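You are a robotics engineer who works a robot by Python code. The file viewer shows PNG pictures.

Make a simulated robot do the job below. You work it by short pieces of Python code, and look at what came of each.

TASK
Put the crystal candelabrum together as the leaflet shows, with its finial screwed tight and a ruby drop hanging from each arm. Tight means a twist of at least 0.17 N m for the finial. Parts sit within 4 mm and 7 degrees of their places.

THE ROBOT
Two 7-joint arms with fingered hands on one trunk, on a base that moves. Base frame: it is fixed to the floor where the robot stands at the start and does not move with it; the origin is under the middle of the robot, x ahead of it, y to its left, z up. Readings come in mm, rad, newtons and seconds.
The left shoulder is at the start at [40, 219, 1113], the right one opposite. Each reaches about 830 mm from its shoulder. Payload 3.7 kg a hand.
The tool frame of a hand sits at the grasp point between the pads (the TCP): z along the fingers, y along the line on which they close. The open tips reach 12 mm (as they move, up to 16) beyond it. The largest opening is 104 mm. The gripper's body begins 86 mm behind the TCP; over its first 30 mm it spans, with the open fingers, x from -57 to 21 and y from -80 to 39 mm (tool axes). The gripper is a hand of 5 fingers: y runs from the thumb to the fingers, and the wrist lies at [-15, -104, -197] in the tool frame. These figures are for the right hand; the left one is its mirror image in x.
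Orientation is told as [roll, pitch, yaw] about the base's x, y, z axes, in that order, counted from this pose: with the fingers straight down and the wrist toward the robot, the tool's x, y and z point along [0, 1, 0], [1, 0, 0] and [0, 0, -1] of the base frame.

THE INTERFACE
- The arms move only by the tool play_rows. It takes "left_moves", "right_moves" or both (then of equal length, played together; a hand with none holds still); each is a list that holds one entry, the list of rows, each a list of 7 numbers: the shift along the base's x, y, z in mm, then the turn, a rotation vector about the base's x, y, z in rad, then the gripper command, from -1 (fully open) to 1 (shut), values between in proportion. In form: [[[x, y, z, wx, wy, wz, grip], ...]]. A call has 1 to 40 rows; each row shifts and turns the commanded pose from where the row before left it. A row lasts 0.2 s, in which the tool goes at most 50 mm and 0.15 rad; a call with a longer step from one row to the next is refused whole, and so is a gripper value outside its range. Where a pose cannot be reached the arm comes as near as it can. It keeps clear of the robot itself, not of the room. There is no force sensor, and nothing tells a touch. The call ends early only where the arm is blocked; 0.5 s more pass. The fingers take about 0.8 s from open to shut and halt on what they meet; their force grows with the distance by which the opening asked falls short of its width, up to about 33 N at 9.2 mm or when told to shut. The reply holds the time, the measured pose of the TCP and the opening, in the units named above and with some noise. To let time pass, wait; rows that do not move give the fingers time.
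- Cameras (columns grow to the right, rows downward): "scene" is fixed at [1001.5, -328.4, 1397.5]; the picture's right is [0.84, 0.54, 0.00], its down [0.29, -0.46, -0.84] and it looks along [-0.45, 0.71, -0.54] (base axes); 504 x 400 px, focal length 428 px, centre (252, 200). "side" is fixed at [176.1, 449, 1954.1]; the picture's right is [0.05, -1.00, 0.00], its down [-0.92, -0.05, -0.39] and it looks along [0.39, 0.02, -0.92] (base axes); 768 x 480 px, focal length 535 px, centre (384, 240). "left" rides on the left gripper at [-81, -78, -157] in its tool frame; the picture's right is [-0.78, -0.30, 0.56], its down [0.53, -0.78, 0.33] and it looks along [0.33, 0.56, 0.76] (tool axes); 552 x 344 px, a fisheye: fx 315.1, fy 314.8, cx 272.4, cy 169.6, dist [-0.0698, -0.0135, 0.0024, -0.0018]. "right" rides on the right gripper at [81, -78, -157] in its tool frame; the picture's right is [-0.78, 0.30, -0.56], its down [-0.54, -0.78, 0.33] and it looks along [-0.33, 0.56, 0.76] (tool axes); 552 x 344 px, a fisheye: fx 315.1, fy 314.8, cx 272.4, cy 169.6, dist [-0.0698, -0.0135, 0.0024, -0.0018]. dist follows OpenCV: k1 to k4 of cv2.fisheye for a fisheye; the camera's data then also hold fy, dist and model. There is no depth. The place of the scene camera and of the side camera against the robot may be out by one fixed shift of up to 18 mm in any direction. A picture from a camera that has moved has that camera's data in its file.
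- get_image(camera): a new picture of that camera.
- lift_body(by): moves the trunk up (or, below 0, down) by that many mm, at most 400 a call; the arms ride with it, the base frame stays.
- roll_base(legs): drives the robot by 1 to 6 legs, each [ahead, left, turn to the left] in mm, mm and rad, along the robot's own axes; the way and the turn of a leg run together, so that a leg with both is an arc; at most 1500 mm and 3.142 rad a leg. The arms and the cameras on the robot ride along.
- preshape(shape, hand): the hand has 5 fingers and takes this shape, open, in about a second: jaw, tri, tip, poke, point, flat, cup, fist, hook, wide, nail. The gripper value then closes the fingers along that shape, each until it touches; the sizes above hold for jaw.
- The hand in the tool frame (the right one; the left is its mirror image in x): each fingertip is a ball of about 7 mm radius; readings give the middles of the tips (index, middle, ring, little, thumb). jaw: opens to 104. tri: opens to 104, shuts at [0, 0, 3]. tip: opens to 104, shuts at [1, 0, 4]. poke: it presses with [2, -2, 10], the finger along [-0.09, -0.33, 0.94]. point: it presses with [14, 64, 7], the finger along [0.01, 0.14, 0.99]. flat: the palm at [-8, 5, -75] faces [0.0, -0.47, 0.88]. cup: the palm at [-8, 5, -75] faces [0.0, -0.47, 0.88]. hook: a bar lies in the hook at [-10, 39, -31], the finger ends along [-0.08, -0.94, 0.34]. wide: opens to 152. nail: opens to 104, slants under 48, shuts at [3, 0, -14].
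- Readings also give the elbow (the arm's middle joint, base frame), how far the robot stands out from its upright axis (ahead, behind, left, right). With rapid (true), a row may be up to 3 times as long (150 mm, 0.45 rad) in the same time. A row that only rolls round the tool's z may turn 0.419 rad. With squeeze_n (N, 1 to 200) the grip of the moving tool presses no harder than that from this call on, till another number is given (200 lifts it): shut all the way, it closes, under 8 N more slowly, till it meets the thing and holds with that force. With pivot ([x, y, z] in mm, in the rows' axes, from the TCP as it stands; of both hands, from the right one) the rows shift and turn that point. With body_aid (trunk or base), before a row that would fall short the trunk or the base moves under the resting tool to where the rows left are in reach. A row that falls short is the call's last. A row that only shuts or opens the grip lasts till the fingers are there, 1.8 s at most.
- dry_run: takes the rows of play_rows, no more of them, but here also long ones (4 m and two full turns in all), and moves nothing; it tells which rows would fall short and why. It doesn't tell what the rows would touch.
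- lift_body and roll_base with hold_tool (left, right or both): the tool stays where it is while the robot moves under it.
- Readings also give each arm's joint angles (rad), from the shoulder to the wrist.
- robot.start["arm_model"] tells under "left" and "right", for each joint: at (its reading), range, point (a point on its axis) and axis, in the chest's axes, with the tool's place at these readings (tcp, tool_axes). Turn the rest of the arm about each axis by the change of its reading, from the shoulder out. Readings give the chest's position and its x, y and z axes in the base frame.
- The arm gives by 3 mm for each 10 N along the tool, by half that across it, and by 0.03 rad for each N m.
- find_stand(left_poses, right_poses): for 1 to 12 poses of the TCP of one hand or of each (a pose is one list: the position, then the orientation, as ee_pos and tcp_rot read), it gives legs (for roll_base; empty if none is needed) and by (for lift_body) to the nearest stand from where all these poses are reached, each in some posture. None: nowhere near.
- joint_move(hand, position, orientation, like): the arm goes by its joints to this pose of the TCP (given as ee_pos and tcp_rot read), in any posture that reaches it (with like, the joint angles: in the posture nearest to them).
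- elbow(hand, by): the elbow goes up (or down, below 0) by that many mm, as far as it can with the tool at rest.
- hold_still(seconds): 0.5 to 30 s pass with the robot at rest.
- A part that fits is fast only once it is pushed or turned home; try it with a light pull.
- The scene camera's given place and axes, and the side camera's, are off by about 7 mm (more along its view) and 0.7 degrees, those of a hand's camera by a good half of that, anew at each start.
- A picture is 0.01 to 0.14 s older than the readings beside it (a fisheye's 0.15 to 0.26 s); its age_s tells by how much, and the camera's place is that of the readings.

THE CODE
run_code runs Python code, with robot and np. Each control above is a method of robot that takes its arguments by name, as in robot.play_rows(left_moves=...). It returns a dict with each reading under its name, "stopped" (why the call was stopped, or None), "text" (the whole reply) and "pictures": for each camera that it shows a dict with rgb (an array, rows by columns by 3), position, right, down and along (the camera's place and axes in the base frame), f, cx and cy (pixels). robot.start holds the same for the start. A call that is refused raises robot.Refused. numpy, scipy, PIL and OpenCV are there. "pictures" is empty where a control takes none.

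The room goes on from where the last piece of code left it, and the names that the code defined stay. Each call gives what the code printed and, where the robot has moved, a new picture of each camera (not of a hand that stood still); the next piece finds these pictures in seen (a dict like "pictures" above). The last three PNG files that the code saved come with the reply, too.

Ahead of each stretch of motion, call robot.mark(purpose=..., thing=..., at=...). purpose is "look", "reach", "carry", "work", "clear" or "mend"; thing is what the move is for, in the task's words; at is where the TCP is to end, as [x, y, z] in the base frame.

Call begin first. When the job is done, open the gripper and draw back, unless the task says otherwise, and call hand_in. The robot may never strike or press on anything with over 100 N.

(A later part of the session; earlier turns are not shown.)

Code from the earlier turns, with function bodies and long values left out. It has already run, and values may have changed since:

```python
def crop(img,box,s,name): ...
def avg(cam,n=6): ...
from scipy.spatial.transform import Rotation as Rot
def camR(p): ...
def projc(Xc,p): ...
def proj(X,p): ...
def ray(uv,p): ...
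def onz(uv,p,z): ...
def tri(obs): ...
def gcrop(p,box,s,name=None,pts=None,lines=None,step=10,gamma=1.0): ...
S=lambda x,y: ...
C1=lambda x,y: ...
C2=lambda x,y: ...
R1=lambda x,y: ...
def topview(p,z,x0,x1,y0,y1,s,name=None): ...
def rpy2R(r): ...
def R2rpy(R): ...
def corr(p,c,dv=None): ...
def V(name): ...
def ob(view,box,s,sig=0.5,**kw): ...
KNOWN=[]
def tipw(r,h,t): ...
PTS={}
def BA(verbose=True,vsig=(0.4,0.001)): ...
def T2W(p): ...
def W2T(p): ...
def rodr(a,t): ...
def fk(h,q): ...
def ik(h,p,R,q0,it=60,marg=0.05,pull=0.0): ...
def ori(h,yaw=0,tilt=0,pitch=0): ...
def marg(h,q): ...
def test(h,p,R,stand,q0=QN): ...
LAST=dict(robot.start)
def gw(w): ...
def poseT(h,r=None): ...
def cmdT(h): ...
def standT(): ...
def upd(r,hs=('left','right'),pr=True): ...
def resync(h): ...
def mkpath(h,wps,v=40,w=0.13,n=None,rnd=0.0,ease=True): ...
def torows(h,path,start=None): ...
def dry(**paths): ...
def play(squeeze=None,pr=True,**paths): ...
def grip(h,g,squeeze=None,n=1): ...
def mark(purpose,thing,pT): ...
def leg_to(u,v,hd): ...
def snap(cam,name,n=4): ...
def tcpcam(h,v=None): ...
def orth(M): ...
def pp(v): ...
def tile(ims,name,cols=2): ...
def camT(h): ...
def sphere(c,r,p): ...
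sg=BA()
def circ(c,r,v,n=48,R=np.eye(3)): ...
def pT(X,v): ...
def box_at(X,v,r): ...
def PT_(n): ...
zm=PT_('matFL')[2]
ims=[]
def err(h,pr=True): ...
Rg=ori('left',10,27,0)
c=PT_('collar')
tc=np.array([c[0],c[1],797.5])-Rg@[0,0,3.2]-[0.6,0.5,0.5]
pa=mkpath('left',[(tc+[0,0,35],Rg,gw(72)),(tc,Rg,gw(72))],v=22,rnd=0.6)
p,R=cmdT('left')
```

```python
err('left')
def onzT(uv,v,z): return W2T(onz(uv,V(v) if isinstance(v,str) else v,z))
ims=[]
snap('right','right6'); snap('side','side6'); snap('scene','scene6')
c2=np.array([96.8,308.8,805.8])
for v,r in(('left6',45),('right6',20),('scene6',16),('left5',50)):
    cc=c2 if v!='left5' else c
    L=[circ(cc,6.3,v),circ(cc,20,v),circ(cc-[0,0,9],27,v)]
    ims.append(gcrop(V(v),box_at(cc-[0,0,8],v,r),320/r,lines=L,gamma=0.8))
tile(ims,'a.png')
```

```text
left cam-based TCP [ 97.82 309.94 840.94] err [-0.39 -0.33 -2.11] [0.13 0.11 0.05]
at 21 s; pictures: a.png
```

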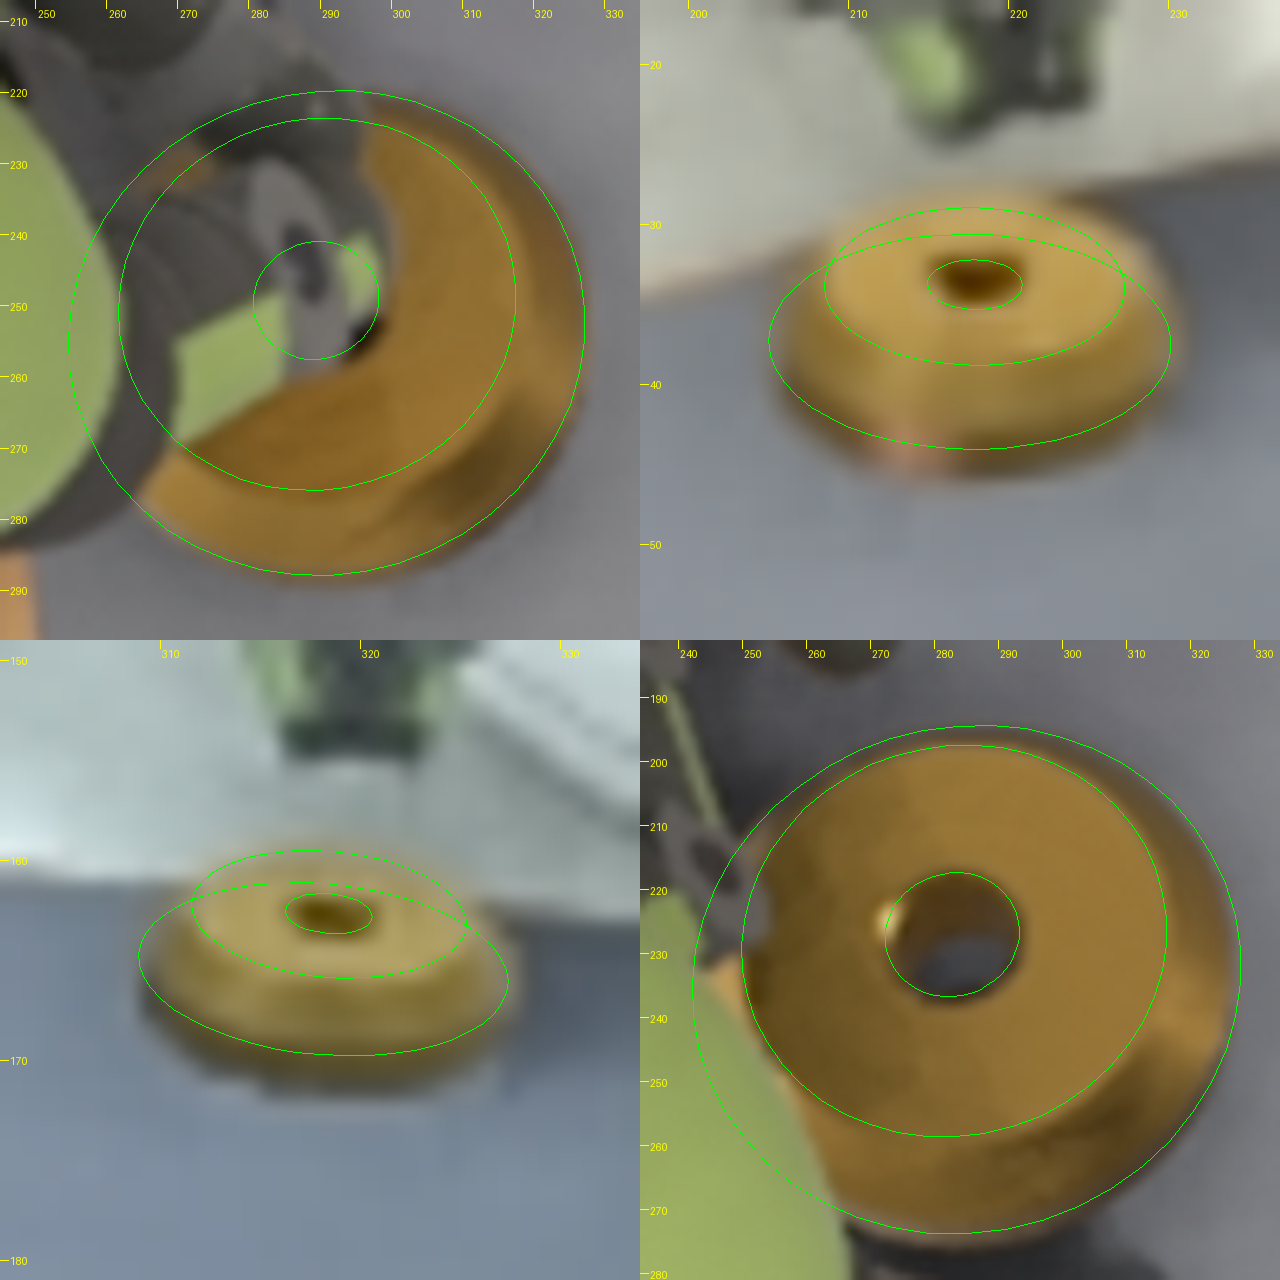

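```python
c=np.array([96.3,308.6,805.8]); tc=np.array([c[0],c[1],0])-Rg@[0,0,3.2]-[0.3,0.2,0]; tc[2]=801.2
mark('mend','brass collar',tc)
p,R=cmdT('left')
pa=[(p,R,gw(35)),(p-[0,0,3],R,gw(68))]
play(left=pa+[(p-[0,0,9],R,gw(68)),(tc+[0,0,22],R,gw(68)),(tc+[0,0,11],R,gw(68)),(tc+[0,0,3],R,gw(68)),(tc,R,gw(68))],squeeze=25); err('left'); print(LAST['left_fingertips'])
r=grip('left',1,squeeze=25); err('left'); print(LAST['left_fingertips'])
snap('left','left7')
tile([gcrop(V('left7'),(200,150,400,344),4,gamma=0.8,lines=[circ(c,6.3,'left7'),circ(c,20,'left7')]),gcrop(snap('scene','tmp'),(295,135,345,185),16,gamma=0.7)],'a.png')
```

```text
t=23.1 left T [ 96.   309.86 802.6 ] d [0.25 0.03 1.4 ] drot [0.06 0.07 0.01] w 67.7 q [ 1.21  1.23 -1.59  1.72  1.15 -0.47  1.02] elb [-273.  511. 1067.] chest 1119.0
left cam-based TCP [ 96.09 310.06 801.66] err [0.34 0.23 0.46] [ 0.14  0.1  -0.03]
[[0.0, 40.8, 3.9], [9.1, -3.4, -47.5], [24.9, -6.8, -56.1], [36.4, -7.8, -62.4], [0.3, -41.7, 3.5]]
t=24.0 left T [ 96.87 309.35 803.1 ] d [ 1.12 -0.48  1.9 ] drot [ 0.08 -0.04 -0.05] w 50.0 q [ 1.21  1.23 -1.59  1.72  1.15 -0.47  1.02] elb [-273.  511. 1067.] chest 1119.0
left cam-based TCP [ 97.11 310.38 802.21] err [1.37 0.55 1.01] [ 0.07 -0.1   0.05]
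[[-0.5, 30.5, 4.2], [9.1, -3.4, -47.5], [24.9, -6.8, -56.1], [36.4, -7.8, -62.4], [0.0, -33.7, 2.9]]
at 24 s; pictures: scene, left, side, a.png
```

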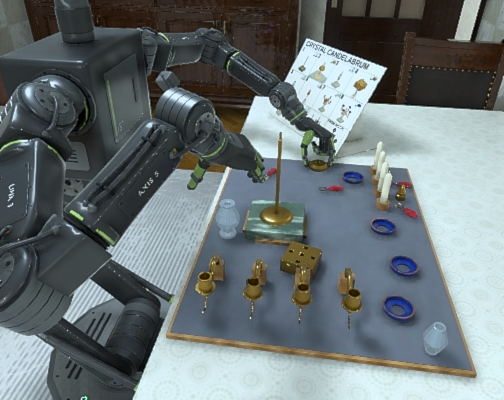

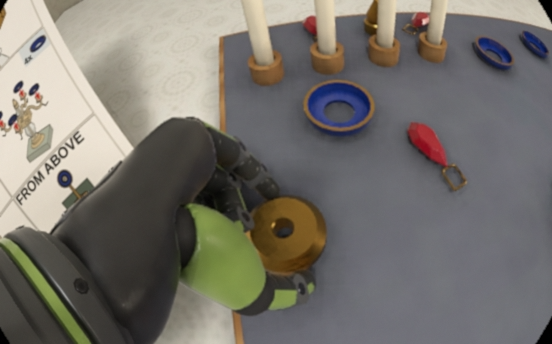

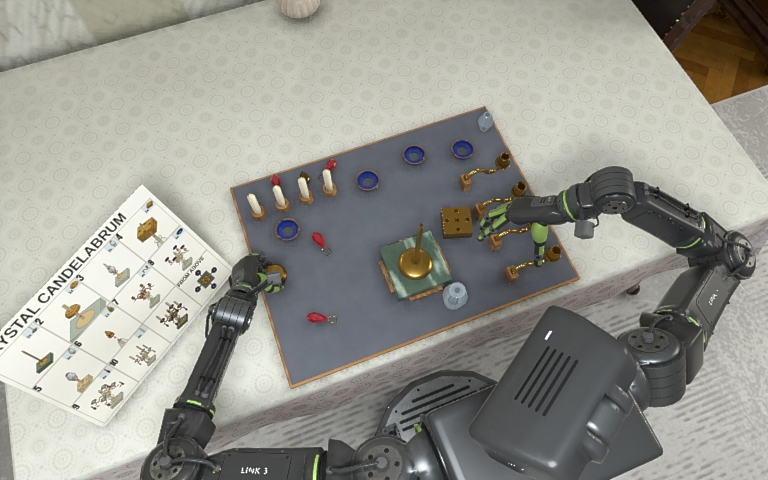

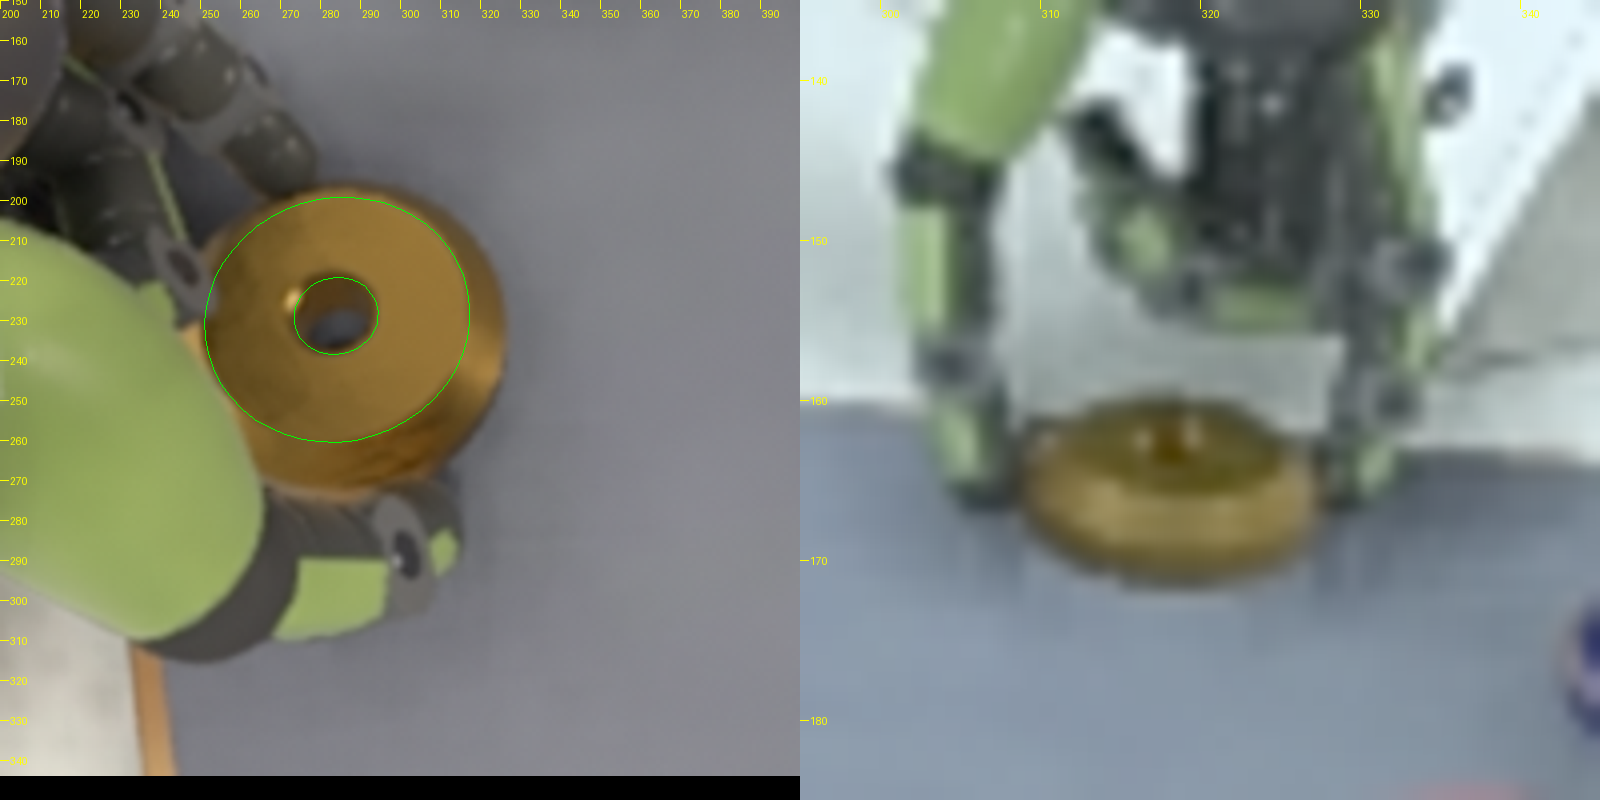

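```python
p0,R0_=tcpcam('left','left7'); cl=R0_.T@(np.array([96.7,309.1,805.8])-p0); print('collar top in tool',cl)
rod=PT_('rodtop').copy()
Rp=ori('left',-25,27,0); tp=np.array([rod[0],rod[1],1028+6+18])-Rp@cl
mark('carry','brass collar',tp)
p,R=cmdT('left')
r=play(left=mkpath('left',[(p+[0,0,25],R)],v=10))
if LAST['left_grip_width']>45:
    pa=mkpath('left',[(p+[-8,-20,110],R),(tp+[25,75,12],Rp),(tp+[0,0,10],Rp),(tp,Rp)],v=32,rnd=1.0)
    r=play(left=pa); err('left')
    snap('left','left8'); snap('right','right8'); snap('scene','scene8')
    pc,Rc=tcpcam('left','left8'); cc=pc+Rc@cl; print(cc)
    ims=[]
    for v,rr in(('left8',50),('right8',40),('scene8',20)):
        L=[circ(cc,6.3,v),circ(cc,20,v),circ(cc-[0,0,9],27,v),circ(rod,3,v)]
        ims.append(gcrop(V(v),box_at(cc-[0,0,12],v,rr),360/rr,lines=L,gamma=0.8))
    tile(ims,'a.png')
```

```text
collar top in tool [-2.69 -0.62 -2.67]
t=25.5 left T [ 95.29 309.75 825.4 ] d [-0.46 -0.08 -0.8 ] drot [ 0.12  0.08 -0.05] w 18.8 q [ 1.27  1.25 -1.61  1.76  1.18 -0.52  1.02] elb [-280.  514. 1076.] chest 1119.0
at 26 s; pictures: scene, left, side
```

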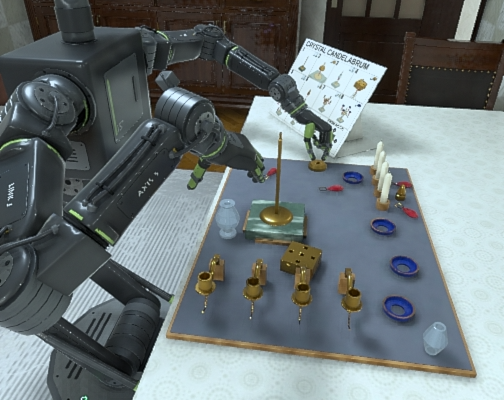

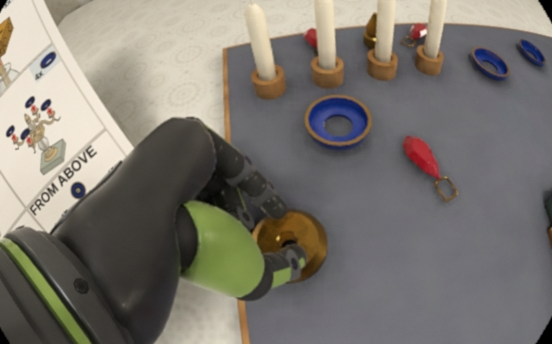

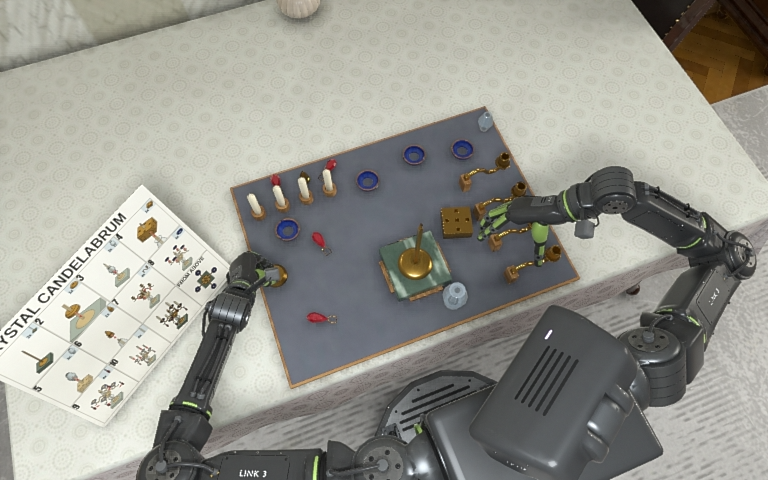

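```python
for h,uvs in(('left',[(327,331),(311,333.5),(329.5,320)]),('right',[(227.5,324.5),(243.5,327.8),(225,313)])):
    ct=camT(h)
    for uv in uvs:
        d=ray(uv,ct); print(h,uv,[ (ct['position']+d*(y-ct['position'][1])/d[1]).round(1) for y in(-62,-64,-66)])
c=PT_('collar'); ims=[]
for v,rr in(('left5',16),('left4',12)):
    L=[circ(c,6.5,v),circ(c-[0,0,14],6.5,v),circ(c-[0,0,18],6.5,v)]
    ims.append(gcrop(V(v),box_at(c-[0,0,4],v,rr),360/rr,lines=L,gamma=0.5))
snap('right','right8'); snap('scene','scene8',8); snap('left','left8')
ims.append(gcrop(V('right8'),(195,5,243,53),15,gamma=0.8))
ims.append(gcrop(V('left8'),(240,190,330,280),8,gamma=0.6))
tile(ims,'a.png'); print(LAST['left_fingertips']); err('left')
```

```text
left (327, 331) [array([ 67.7, -62. , 155.4]), array([ 44.4, -64. , 105.4]), array([ 21.2, -66. ,  55.4])]
left (311, 333.5) [array([ 46.8, -62. ,  79.3]), array([ 26.9, -64. ,  41.4]), array([  6.9, -66. ,   3.5])]
left (329.5, 320) [array([ -4.3, -62. ,   9.3]), array([-16.1, -64. , -17.5]), array([-27.9, -66. , -44.2])]
right (227.5, 324.5) [array([-40. , -62. ,  90.1]), array([-26.1, -64. ,  61.6]), array([-12.2, -66. ,  33.1])]
right (243.5, 327.8) [array([-38.7, -62. ,  59.2]), array([-24.9, -64. ,  34.2]), array([-11.2, -66. ,   9.3])]
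right (225, 313) [array([  5.4, -62. ,   5.2]), array([ 14.1, -64. , -13.5]), array([ 22.8, -66. , -32.2])]
[[-0.5, 17.5, 4.2], [8.0, -4.1, -47.2], [24.9, -6.8, -56.1], [36.4, -7.8, -62.4], [-0.4, -17.0, 3.0]]
left cam-based TCP [ 94.91 310.45 824.09] err [-0.84  0.62 -2.11] [ 0.19  0.08 -0.  ]
at 26 s; pictures: a.png
```

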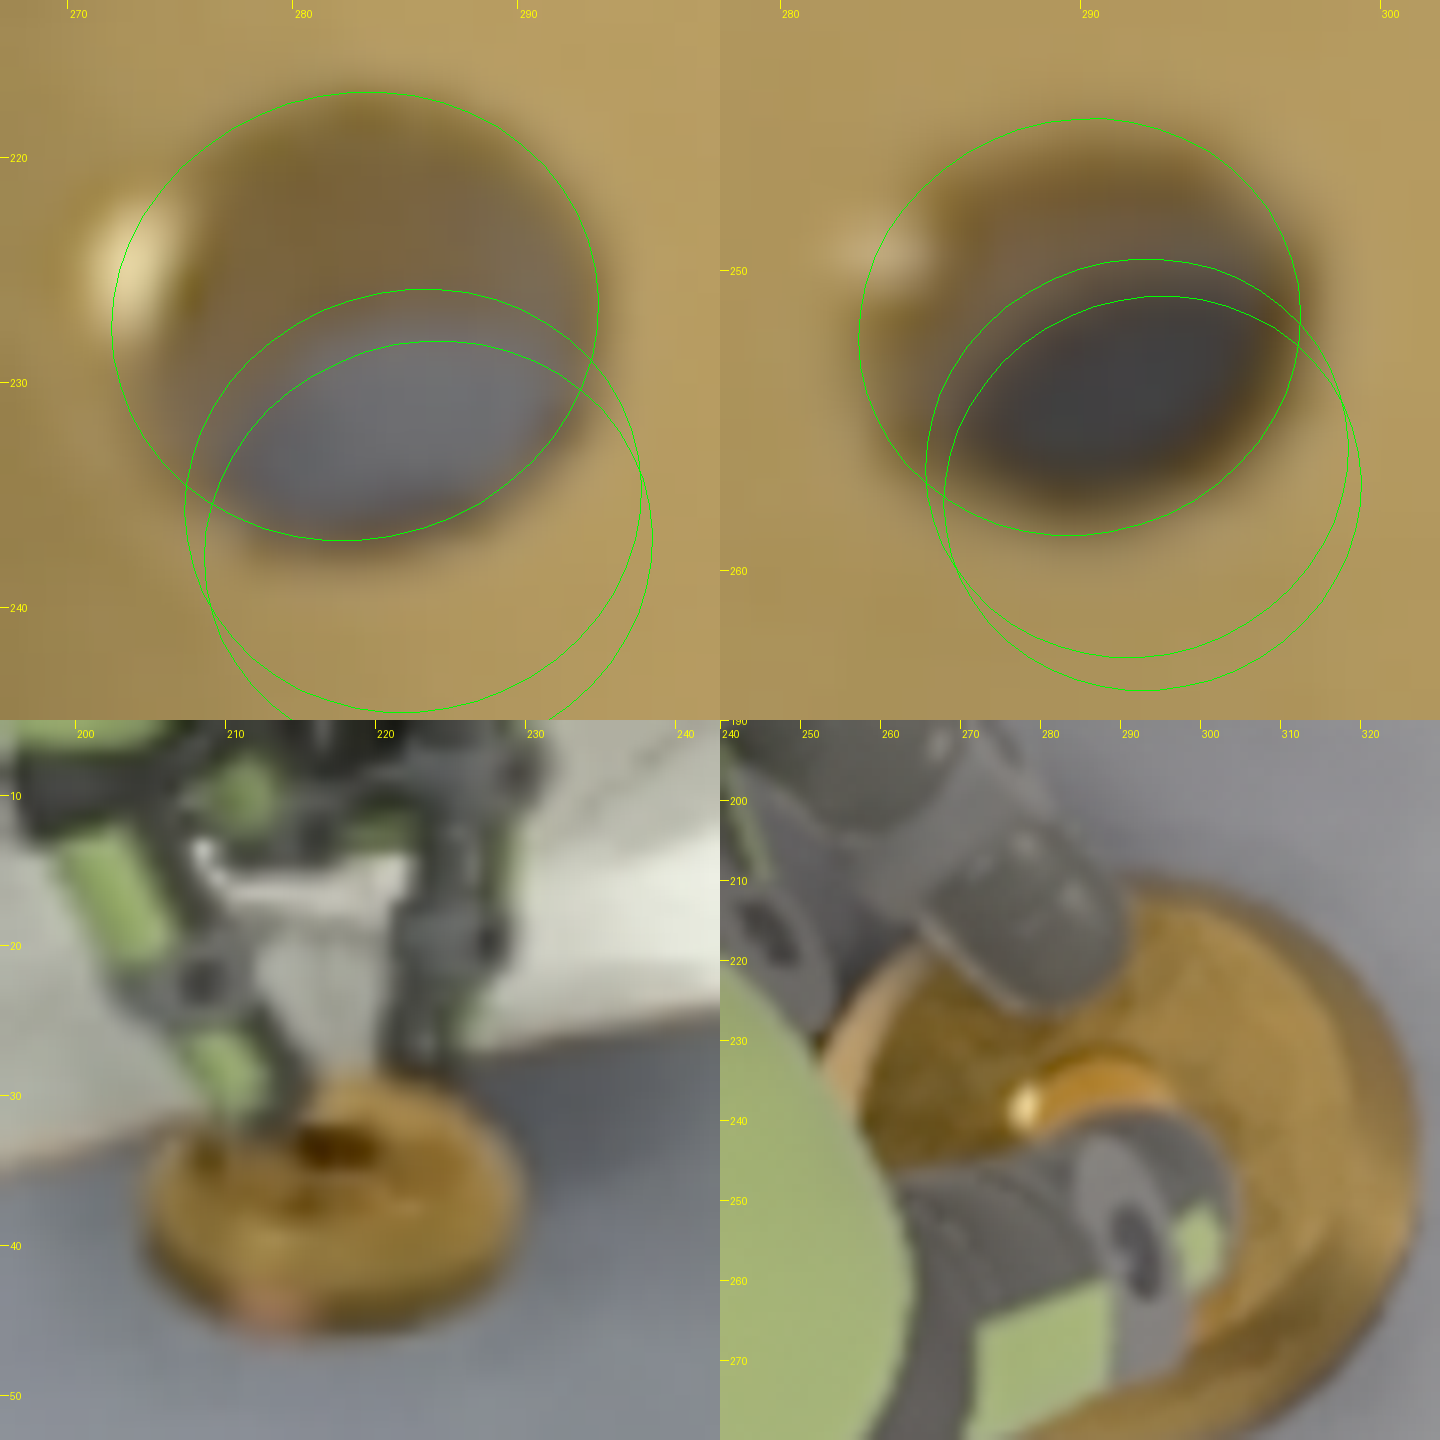

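```python
c=onzT((288.5,242.0),'left8',805.8); print(c, onzT((216.6,33.4),'right8',805.8))
ims=[]
for v,rr in(('left8',50),('scene8',16)):
    ims.append(gcrop(V(v),box_at(c-[0,0,6],v,rr),360/rr,lines=[circ(c,6.5,v),circ(c,20,v),circ(c-[0,0,7],27,v)],gamma=0.7))
tile(ims,'a.png')
```

```text
[ 93.31 308.36 805.8 ] [ 92.6  308.85 805.8 ]
at 26 s; pictures: a.png
```

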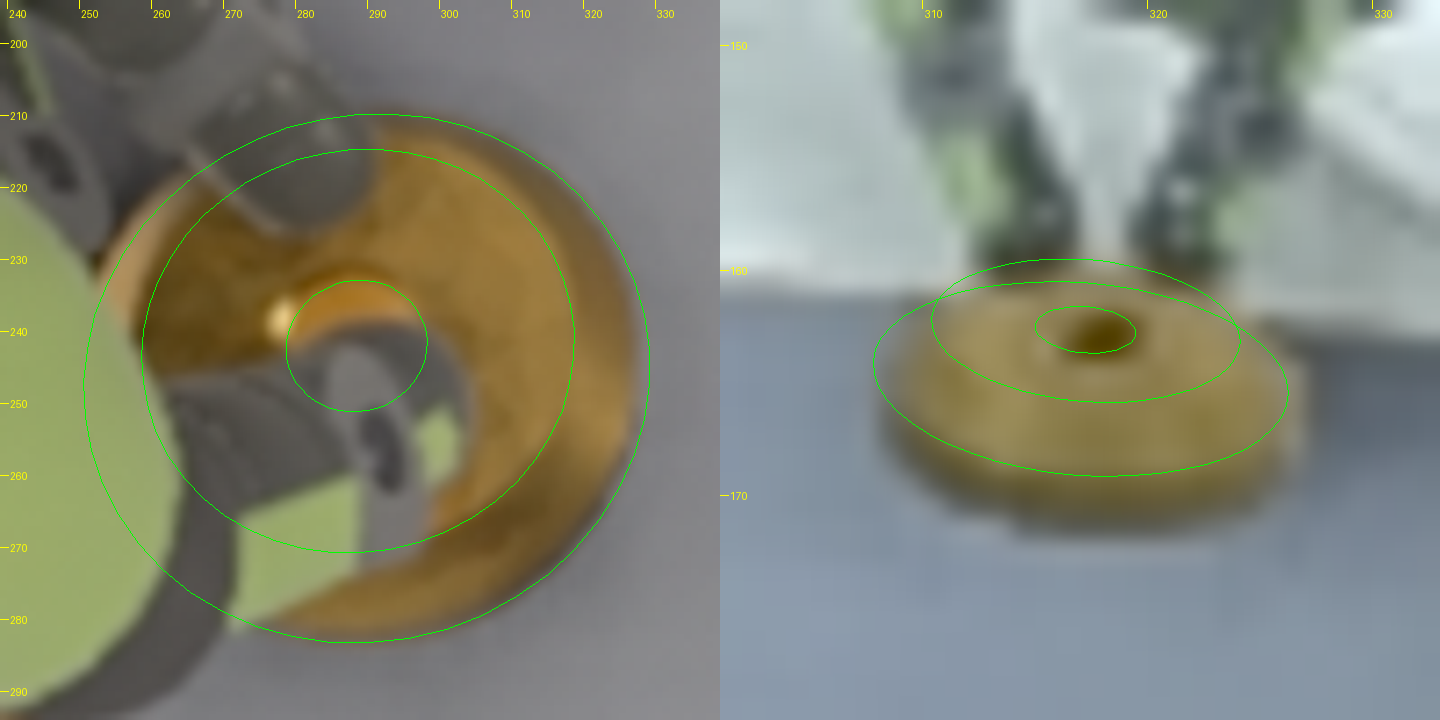

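```python
c=np.array([93.6,309.0,805.8]); Ru=ori('left',10,0,0); tc=np.array([c[0]-0.2,c[1]-0.3,800.0])
mark('mend','brass collar',tc)
p,R=cmdT('left')
pa=mkpath('left',[(tc+[0,0,28],ori('left',10,14,0),gw(63)),(tc+[0,0,18],Ru,gw(63)),(tc,Ru,gw(63))],v=10,w=0.1,rnd=0.5)
for i in range(3): pa[i]=(pa[i][0],pa[i][1],gw(63))
play(left=pa,squeeze=12); err('left'); print(LAST['left_fingertips'])
r=grip('left',1,squeeze=12); err('left'); print(LAST['left_fingertips'])
snap('left','left9'); snap('right','right9'); snap('scene','scene9')
tile([gcrop(V('left9'),(200,150,400,344),4,gamma=0.8,lines=[circ(c,6.5,'left9'),circ(c,20,'left9')]),gcrop(V('scene9'),(295,135,345,185),16,gamma=0.7)],'a.png')
```

```text
t=28.0 left T [ 94.18 308.05 802.4 ] d [ 0.78 -0.65  2.4 ] drot [0.   0.   0.12] w 62.3 q [ 1.34  1.07 -1.67  1.83  0.75 -1.    1.22] elb [-225.  489. 1071.] chest 1120.3
left cam-based TCP [ 92.77 308.09 800.8 ] err [-0.63 -0.61  0.8 ] [0.05 0.07 0.04]
[[0.3, 39.1, 3.7], [8.0, -4.1, -47.2], [24.9, -6.8, -56.1], [36.4, -7.8, -62.4], [0.1, -39.6, 3.0]]
t=28.7 left T [ 94.64 309.05 803.4 ] d [1.24 0.35 3.4 ] drot [ 0.02 -0.11 -0.05] w 57.4 q [ 1.34  1.07 -1.67  1.83  0.75 -1.    1.23] elb [-225.  489. 1071.] chest 1120.2
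left cam-based TCP [ 94.33 308.41 802.02] err [ 0.93 -0.29  2.02] [ 0.04 -0.31  0.08]
[[0.4, 35.2, 4.9], [8.0, -4.1, -47.2], [24.9, -6.8, -56.1], [36.4, -7.8, -62.4], [-0.4, -35.5, 3.7]]
at 29 s; pictures: scene, left, side, a.png
```

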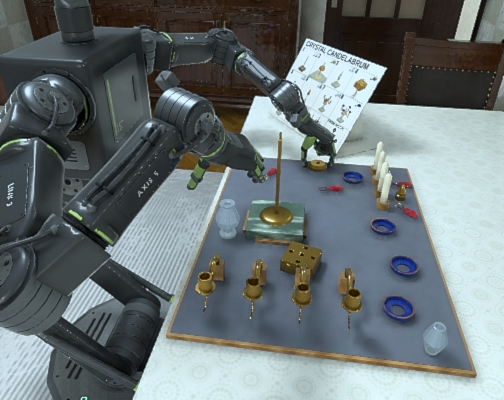

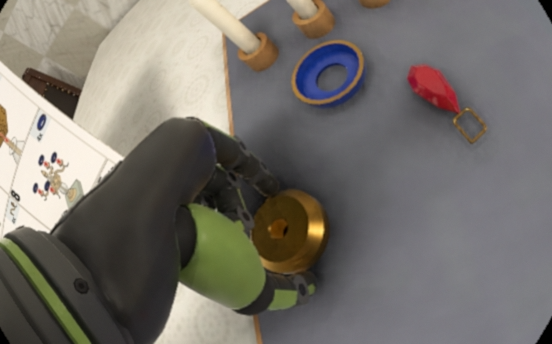

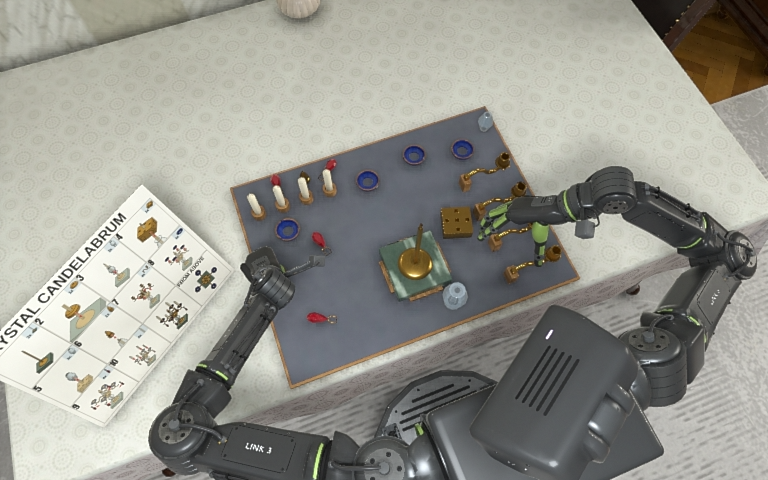

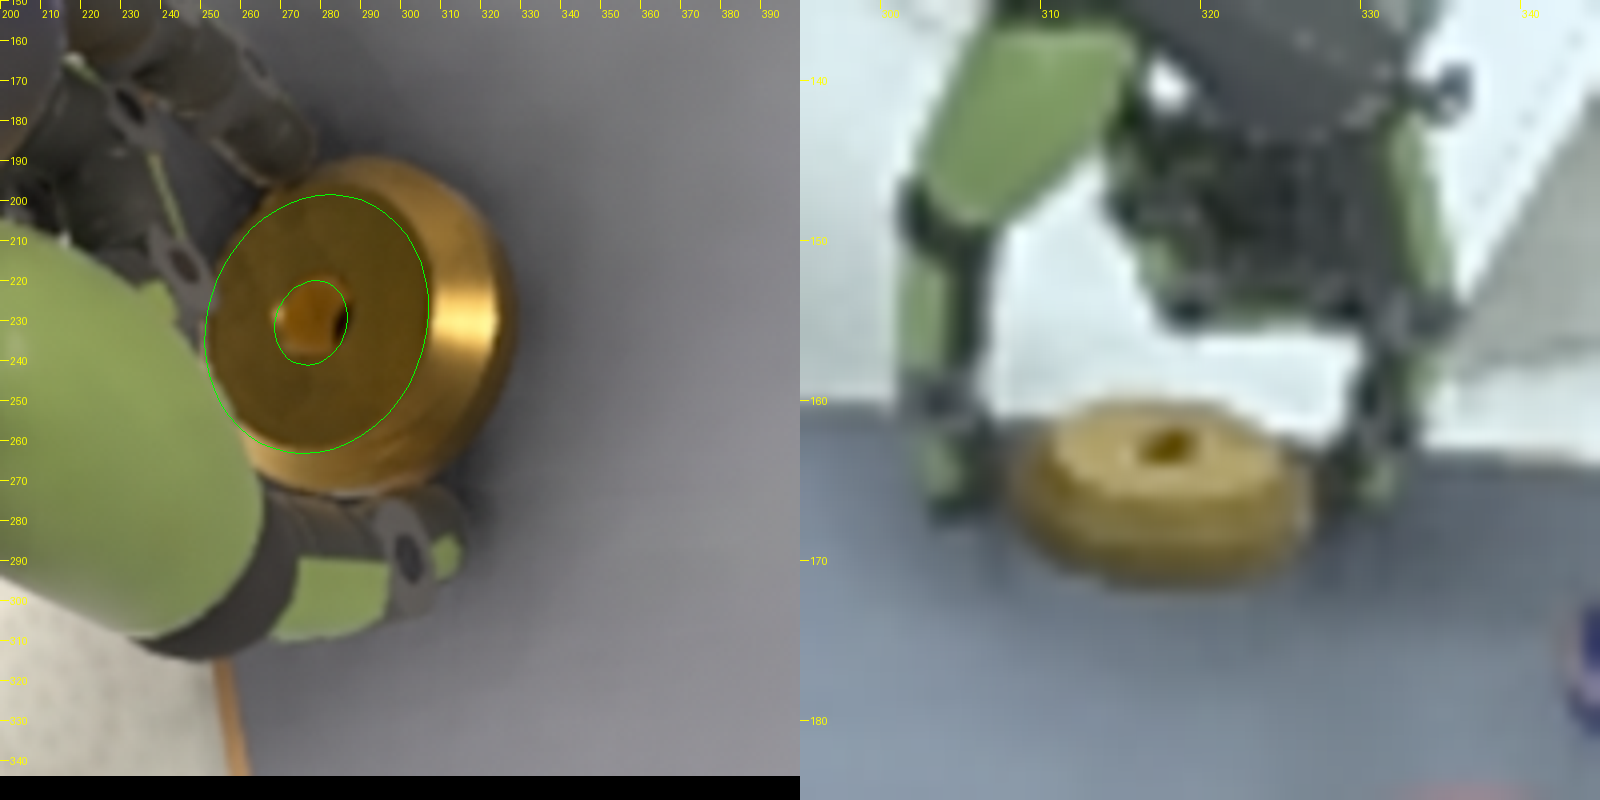

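```python
err('left')
mark('carry','brass collar',(0,0,1048))
p,R=cmdT('left')
r=play(left=[(p,R,1),(p,R,1),(p+[0,0,4],R,1),(p+[0,0,9],R,1)],squeeze=12); err('left'); print(LAST['left_fingertips'])
snap('left','left10'); snap('right','right10'); snap('scene','scene10')
tile([gcrop(V('left10'),(200,150,400,344),4,gamma=0.8,lines=[circ(c,6.5,'left9'),circ(c,20,'left9')]),gcrop(V('scene10'),(295,135,345,185),16,gamma=0.7)],'a.png')
```

```text
left cam-based TCP [ 94.33 308.41 802.02] err [ 0.93 -0.29  2.02] [ 0.04 -0.31  0.08]
t=30.0 left T [ 94.72 306.82 814.  ] d [ 1.32 -1.88  5.  ] drot [-0.16 -0.09  0.01] w 36.2 q [ 1.36  1.07 -1.66  1.84  0.78 -1.02  1.21] elb [-226.  492. 1076.] chest 1120.5
left cam-based TCP [ 94.14 306.31 814.07] err [ 0.74 -2.39  5.07] [-0.07 -0.16 -0.04]
[[0.4, 25.1, 3.8], [7.9, -3.8, -53.2], [25.3, -5.5, -60.7], [35.5, -6.7, -66.9], [-0.3, -18.2, 0.6]]
at 30 s; pictures: scene, left, side, a.png
```

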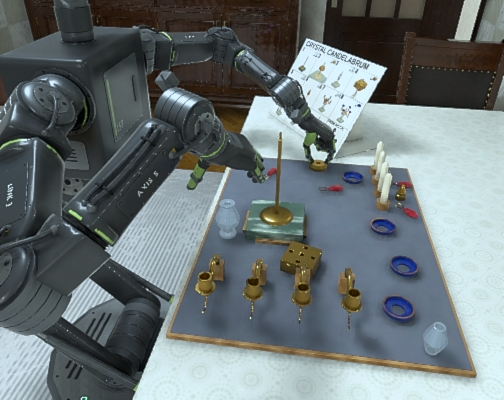

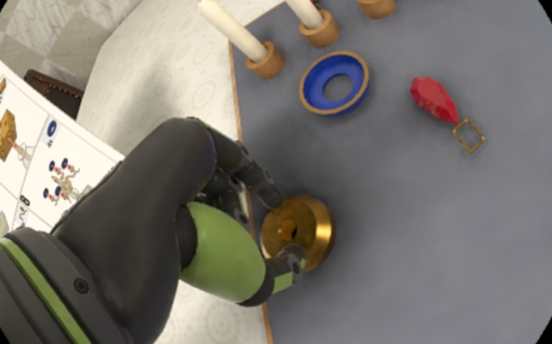

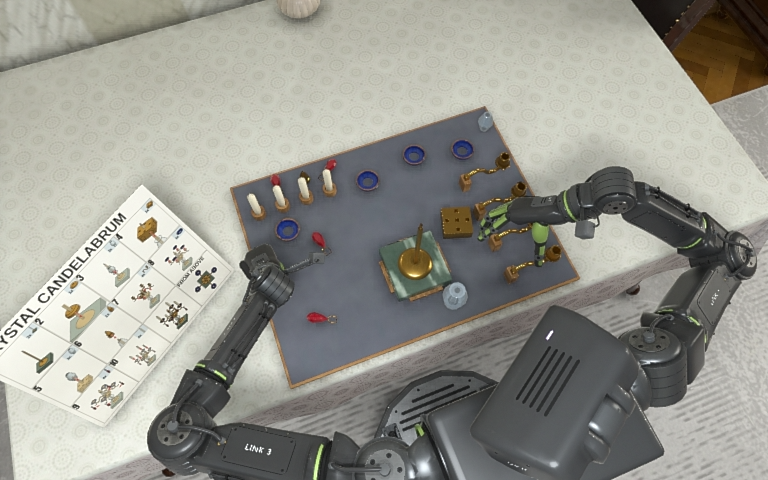

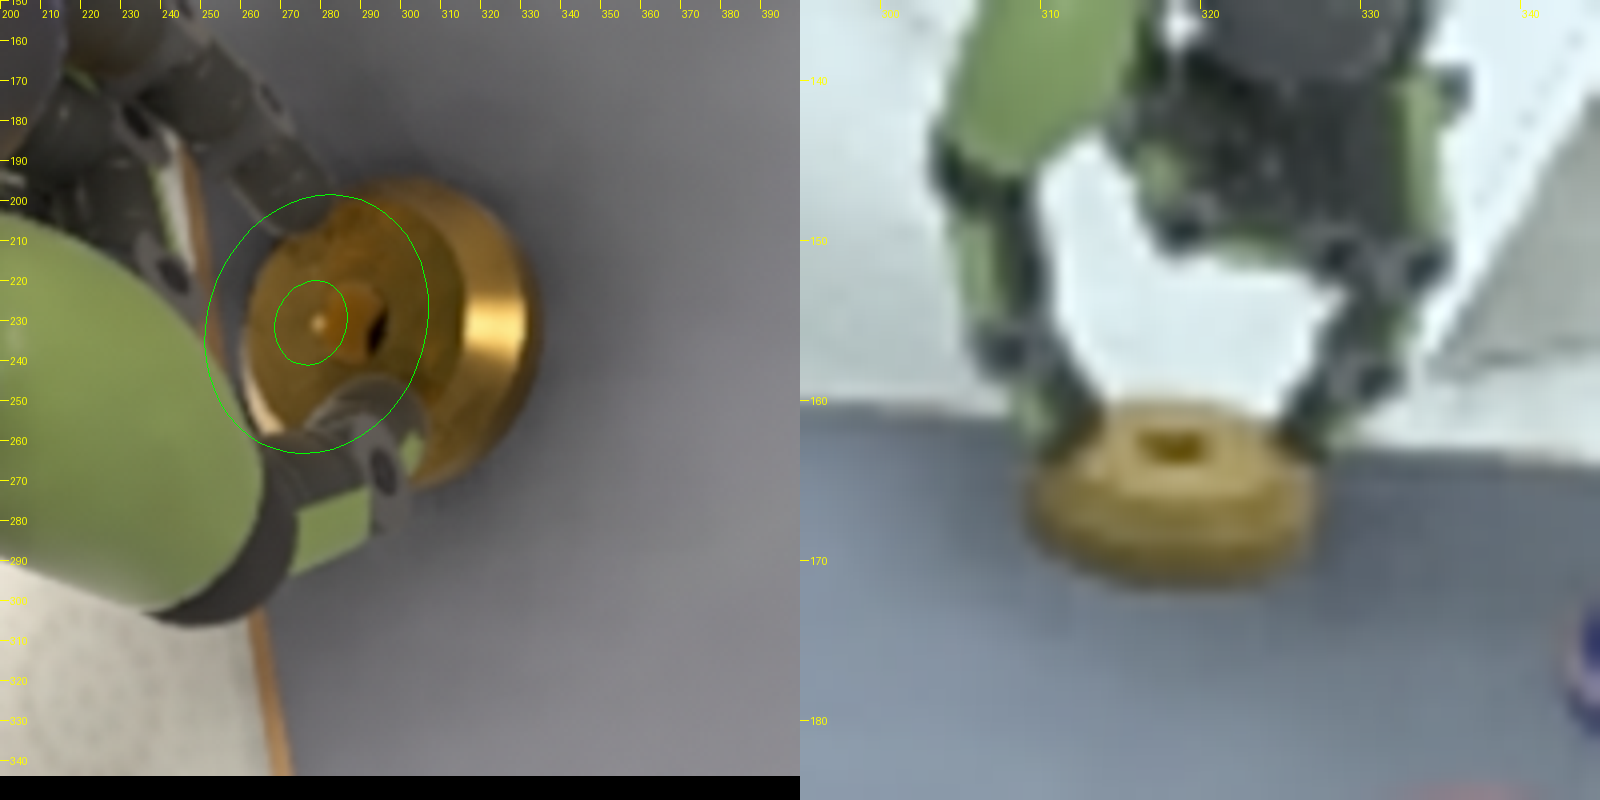

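```python
mark('mend','brass collar',cmdT('left')[0])
p,R=cmdT('left')
r=play(left=[(p+[0,0,4],R,gw(55)),(p+[0,0,6],R,gw(70))],squeeze=12); err('left'); print(LAST['left_fingertips'])
snap('left','left11',8); snap('right','right11',8); snap('scene','scene11',8)
c=np.array([94.0,308.6,805.8])
ims=[]
for v,rr in(('left11',50),('right11',17)):
    ims.append(gcrop(V(v),box_at(c-[0,0,6],v,rr),380/rr,gamma=0.7))
    ims.append(gcrop(V(v),box_at(c-[0,0,6],v,rr),380/rr,lines=[circ(c,6.5,v),circ(c,20,v),circ(c-[0,0,8],27,v),circ(c-[0,0,16],25,v)],gamma=0.7))
tile(ims,'a.png')
```

```text
t=30.9 left T [ 96.41 308.35 815.  ] d [ 3.01 -0.35  0.  ] drot [-0.01  0.06 -0.11] w 72.0 q [ 1.36  1.08 -1.66  1.84  0.78 -1.02  1.2 ] elb [-228.  491. 1076.] chest 1120.1
left cam-based TCP [ 92.32 308.89 813.14] err [-1.08  0.19 -1.86] [-0.05  0.17 -0.01]
[[0.5, 41.3, 3.8], [8.1, -4.1, -47.8], [24.9, -6.7, -55.9], [37.4, -8.1, -62.1], [0.2, -43.8, 2.8]]
at 31 s; pictures: scene, left, side, a.png
```

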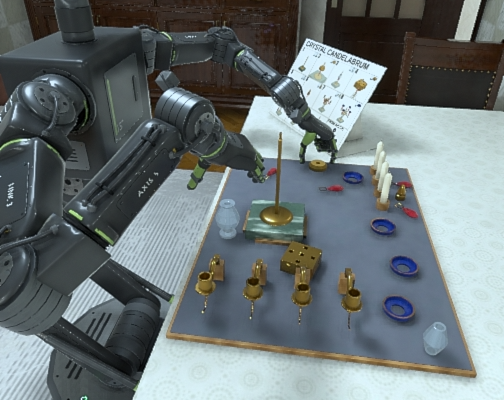

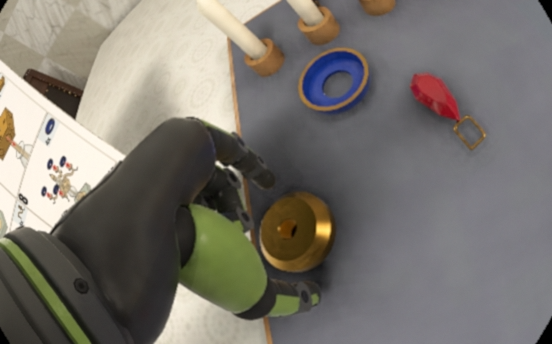

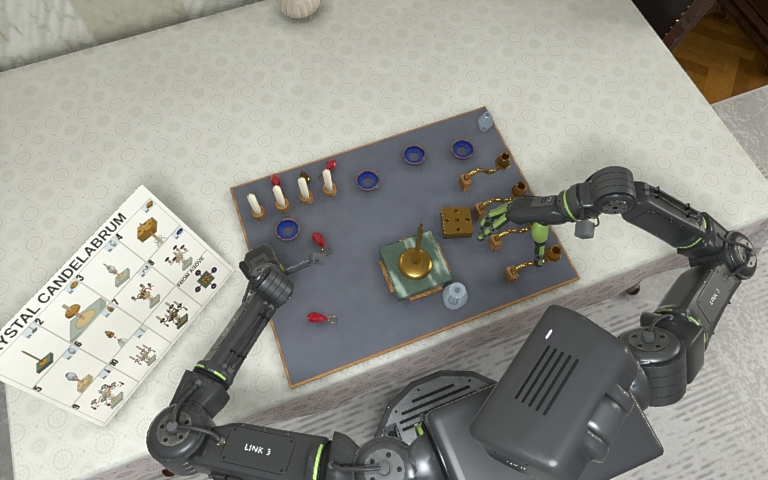

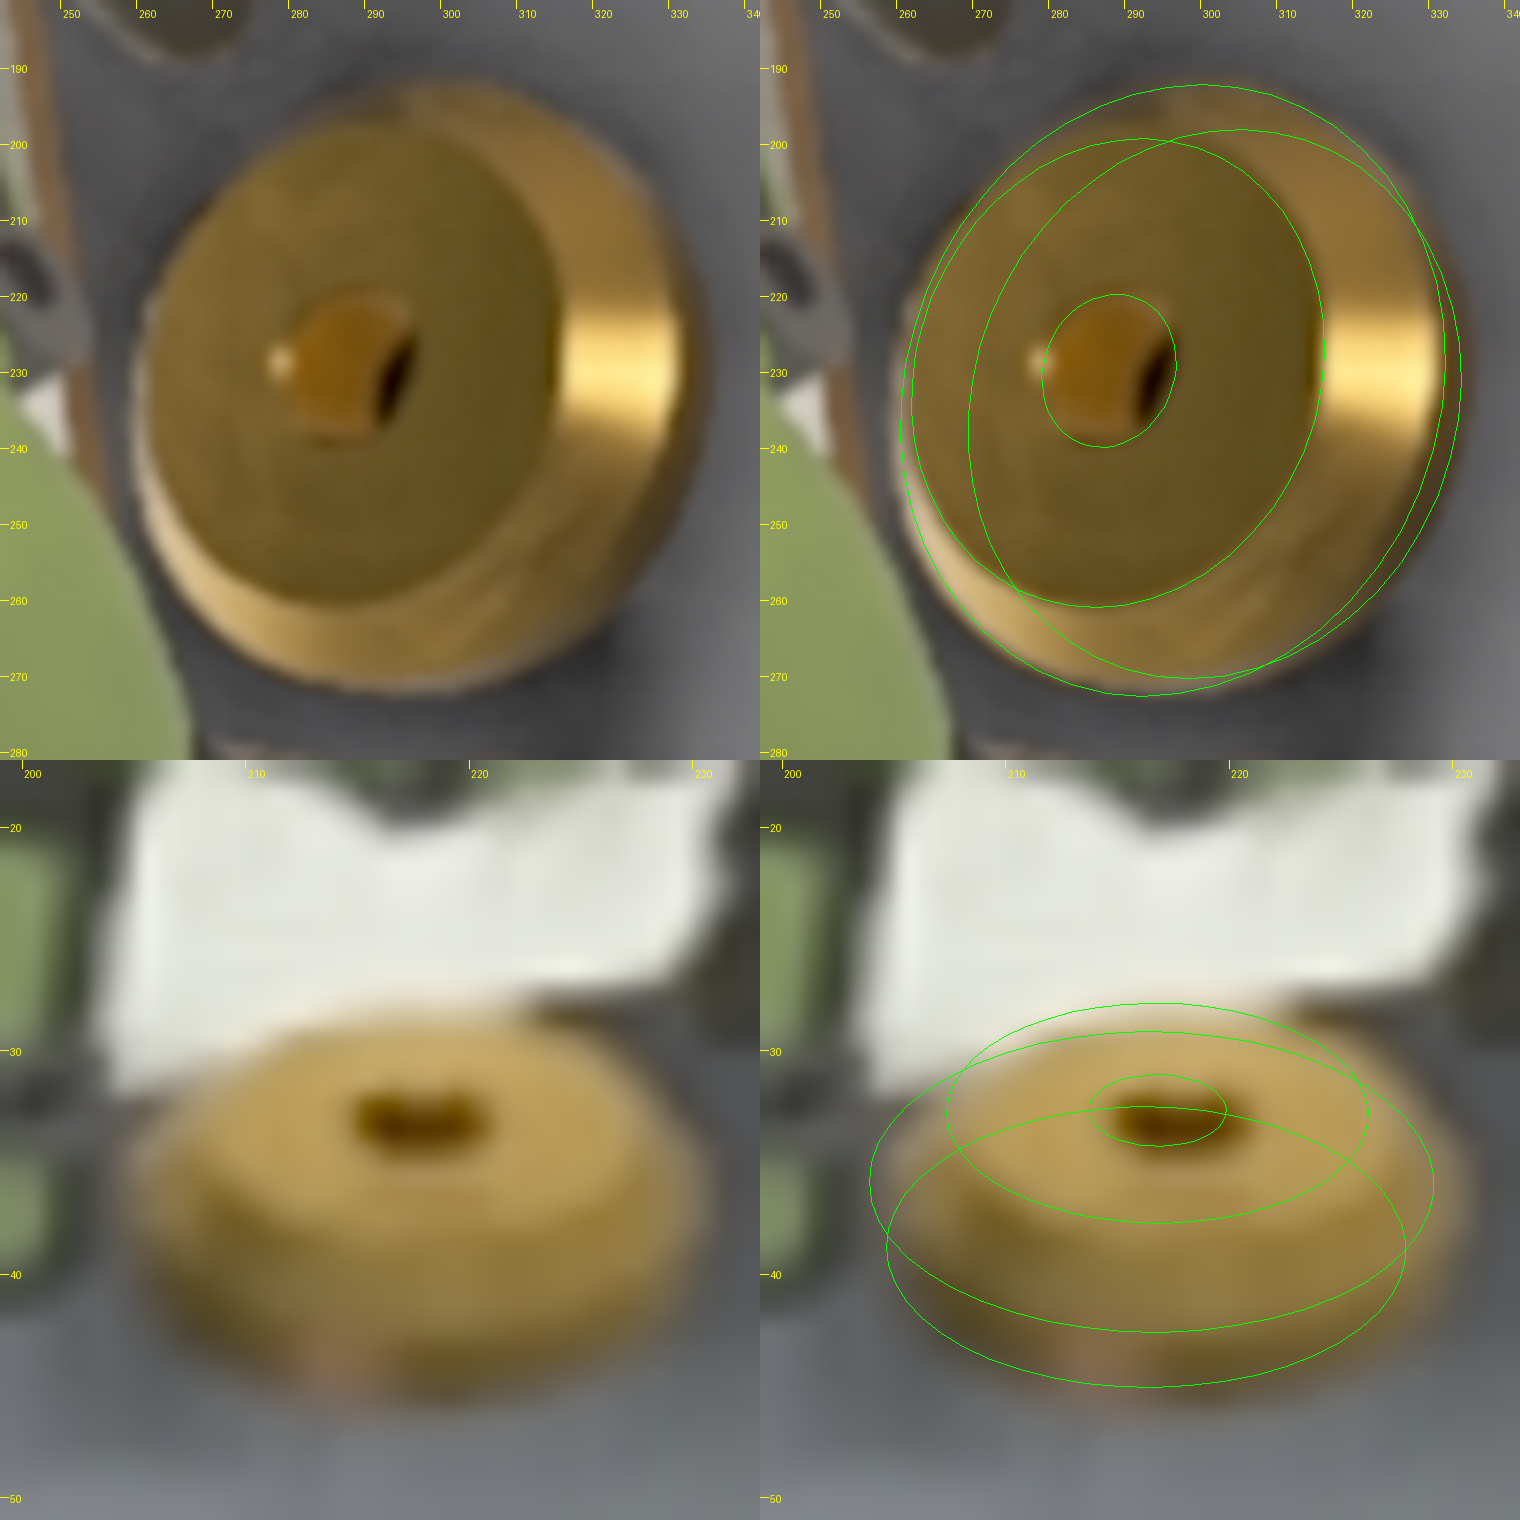

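```python
c=onzT((287.3,229.0),'left11',805.8); print(c)
Ru=ori('left',10,0,1.0); tc=np.array([c[0],c[1],798.8])+[0.5,0.2,0]
mark('mend','brass collar',tc)
g=gw(54.5)
play(left=[(tc+[0,0,15],Ru,g),(tc+[0,0,12],Ru,g),(tc+[0,0,7],Ru,g),(tc+[0,0,3],Ru,g),(tc,Ru,g),(tc,Ru,g)],squeeze=10); err('left'); print(LAST['left_fingertips'])
r=grip('left',1,squeeze=10,n=4); err('left'); print(LAST['left_fingertips'])
snap('left','left12'); snap('scene','scene12')
p,R=tcpcam('left','left12')
L=[sphere(T2W(p+R@LAST['left_fingertips'][i]),7,V('left12')) for i in(0,4)]
tile([gcrop(V('left12'),(220,160,360,320),5,gamma=0.7,lines=[circ(c,6.5,'left12'),circ(c,20,'left12')]+L),gcrop(V('scene12'),(295,135,345,185),16,gamma=0.7)],'a.png')
```

```text
[ 94.6  308.83 805.8 ]
t=32.6 left T [ 96.8  306.08 801.9 ] d [ 1.7  -2.95  3.1 ] drot [-0.19  0.11  0.  ] w 53.9 q [ 1.32  1.07 -1.66  1.83  0.73 -0.99  1.23] elb [-227.  488. 1070.] chest 1120.3
left cam-based TCP [ 95.66 307.9  801.31] err [ 0.56 -1.13  2.51] [-0.21  0.11 -0.09]
[[0.2, 33.9, 3.4], [8.1, -4.1, -47.8], [25.2, -7.4, -55.5], [37.4, -8.1, -62.1], [0.3, -34.3, 3.2]]
t=34.1 left T [ 96.62 307.38 802.2 ] d [ 1.52 -1.66  3.4 ] drot [-0.11 -0.05  0.  ] w 41.1 q [ 1.32  1.07 -1.66  1.83  0.73 -0.99  1.24] elb [-227.  488. 1070.] chest 1119.7
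left cam-based TCP [ 96.64 307.91 801.47] err [ 1.54 -1.12  2.67] [-0.21 -0.21  0.07]
[[0.1, 26.9, 4.2], [8.0, -3.7, -55.1], [25.4, -7.1, -62.4], [35.6, -7.4, -68.0], [0.5, -28.5, 3.4]]
at 34 s; pictures: scene, right, left, side, a.png
```

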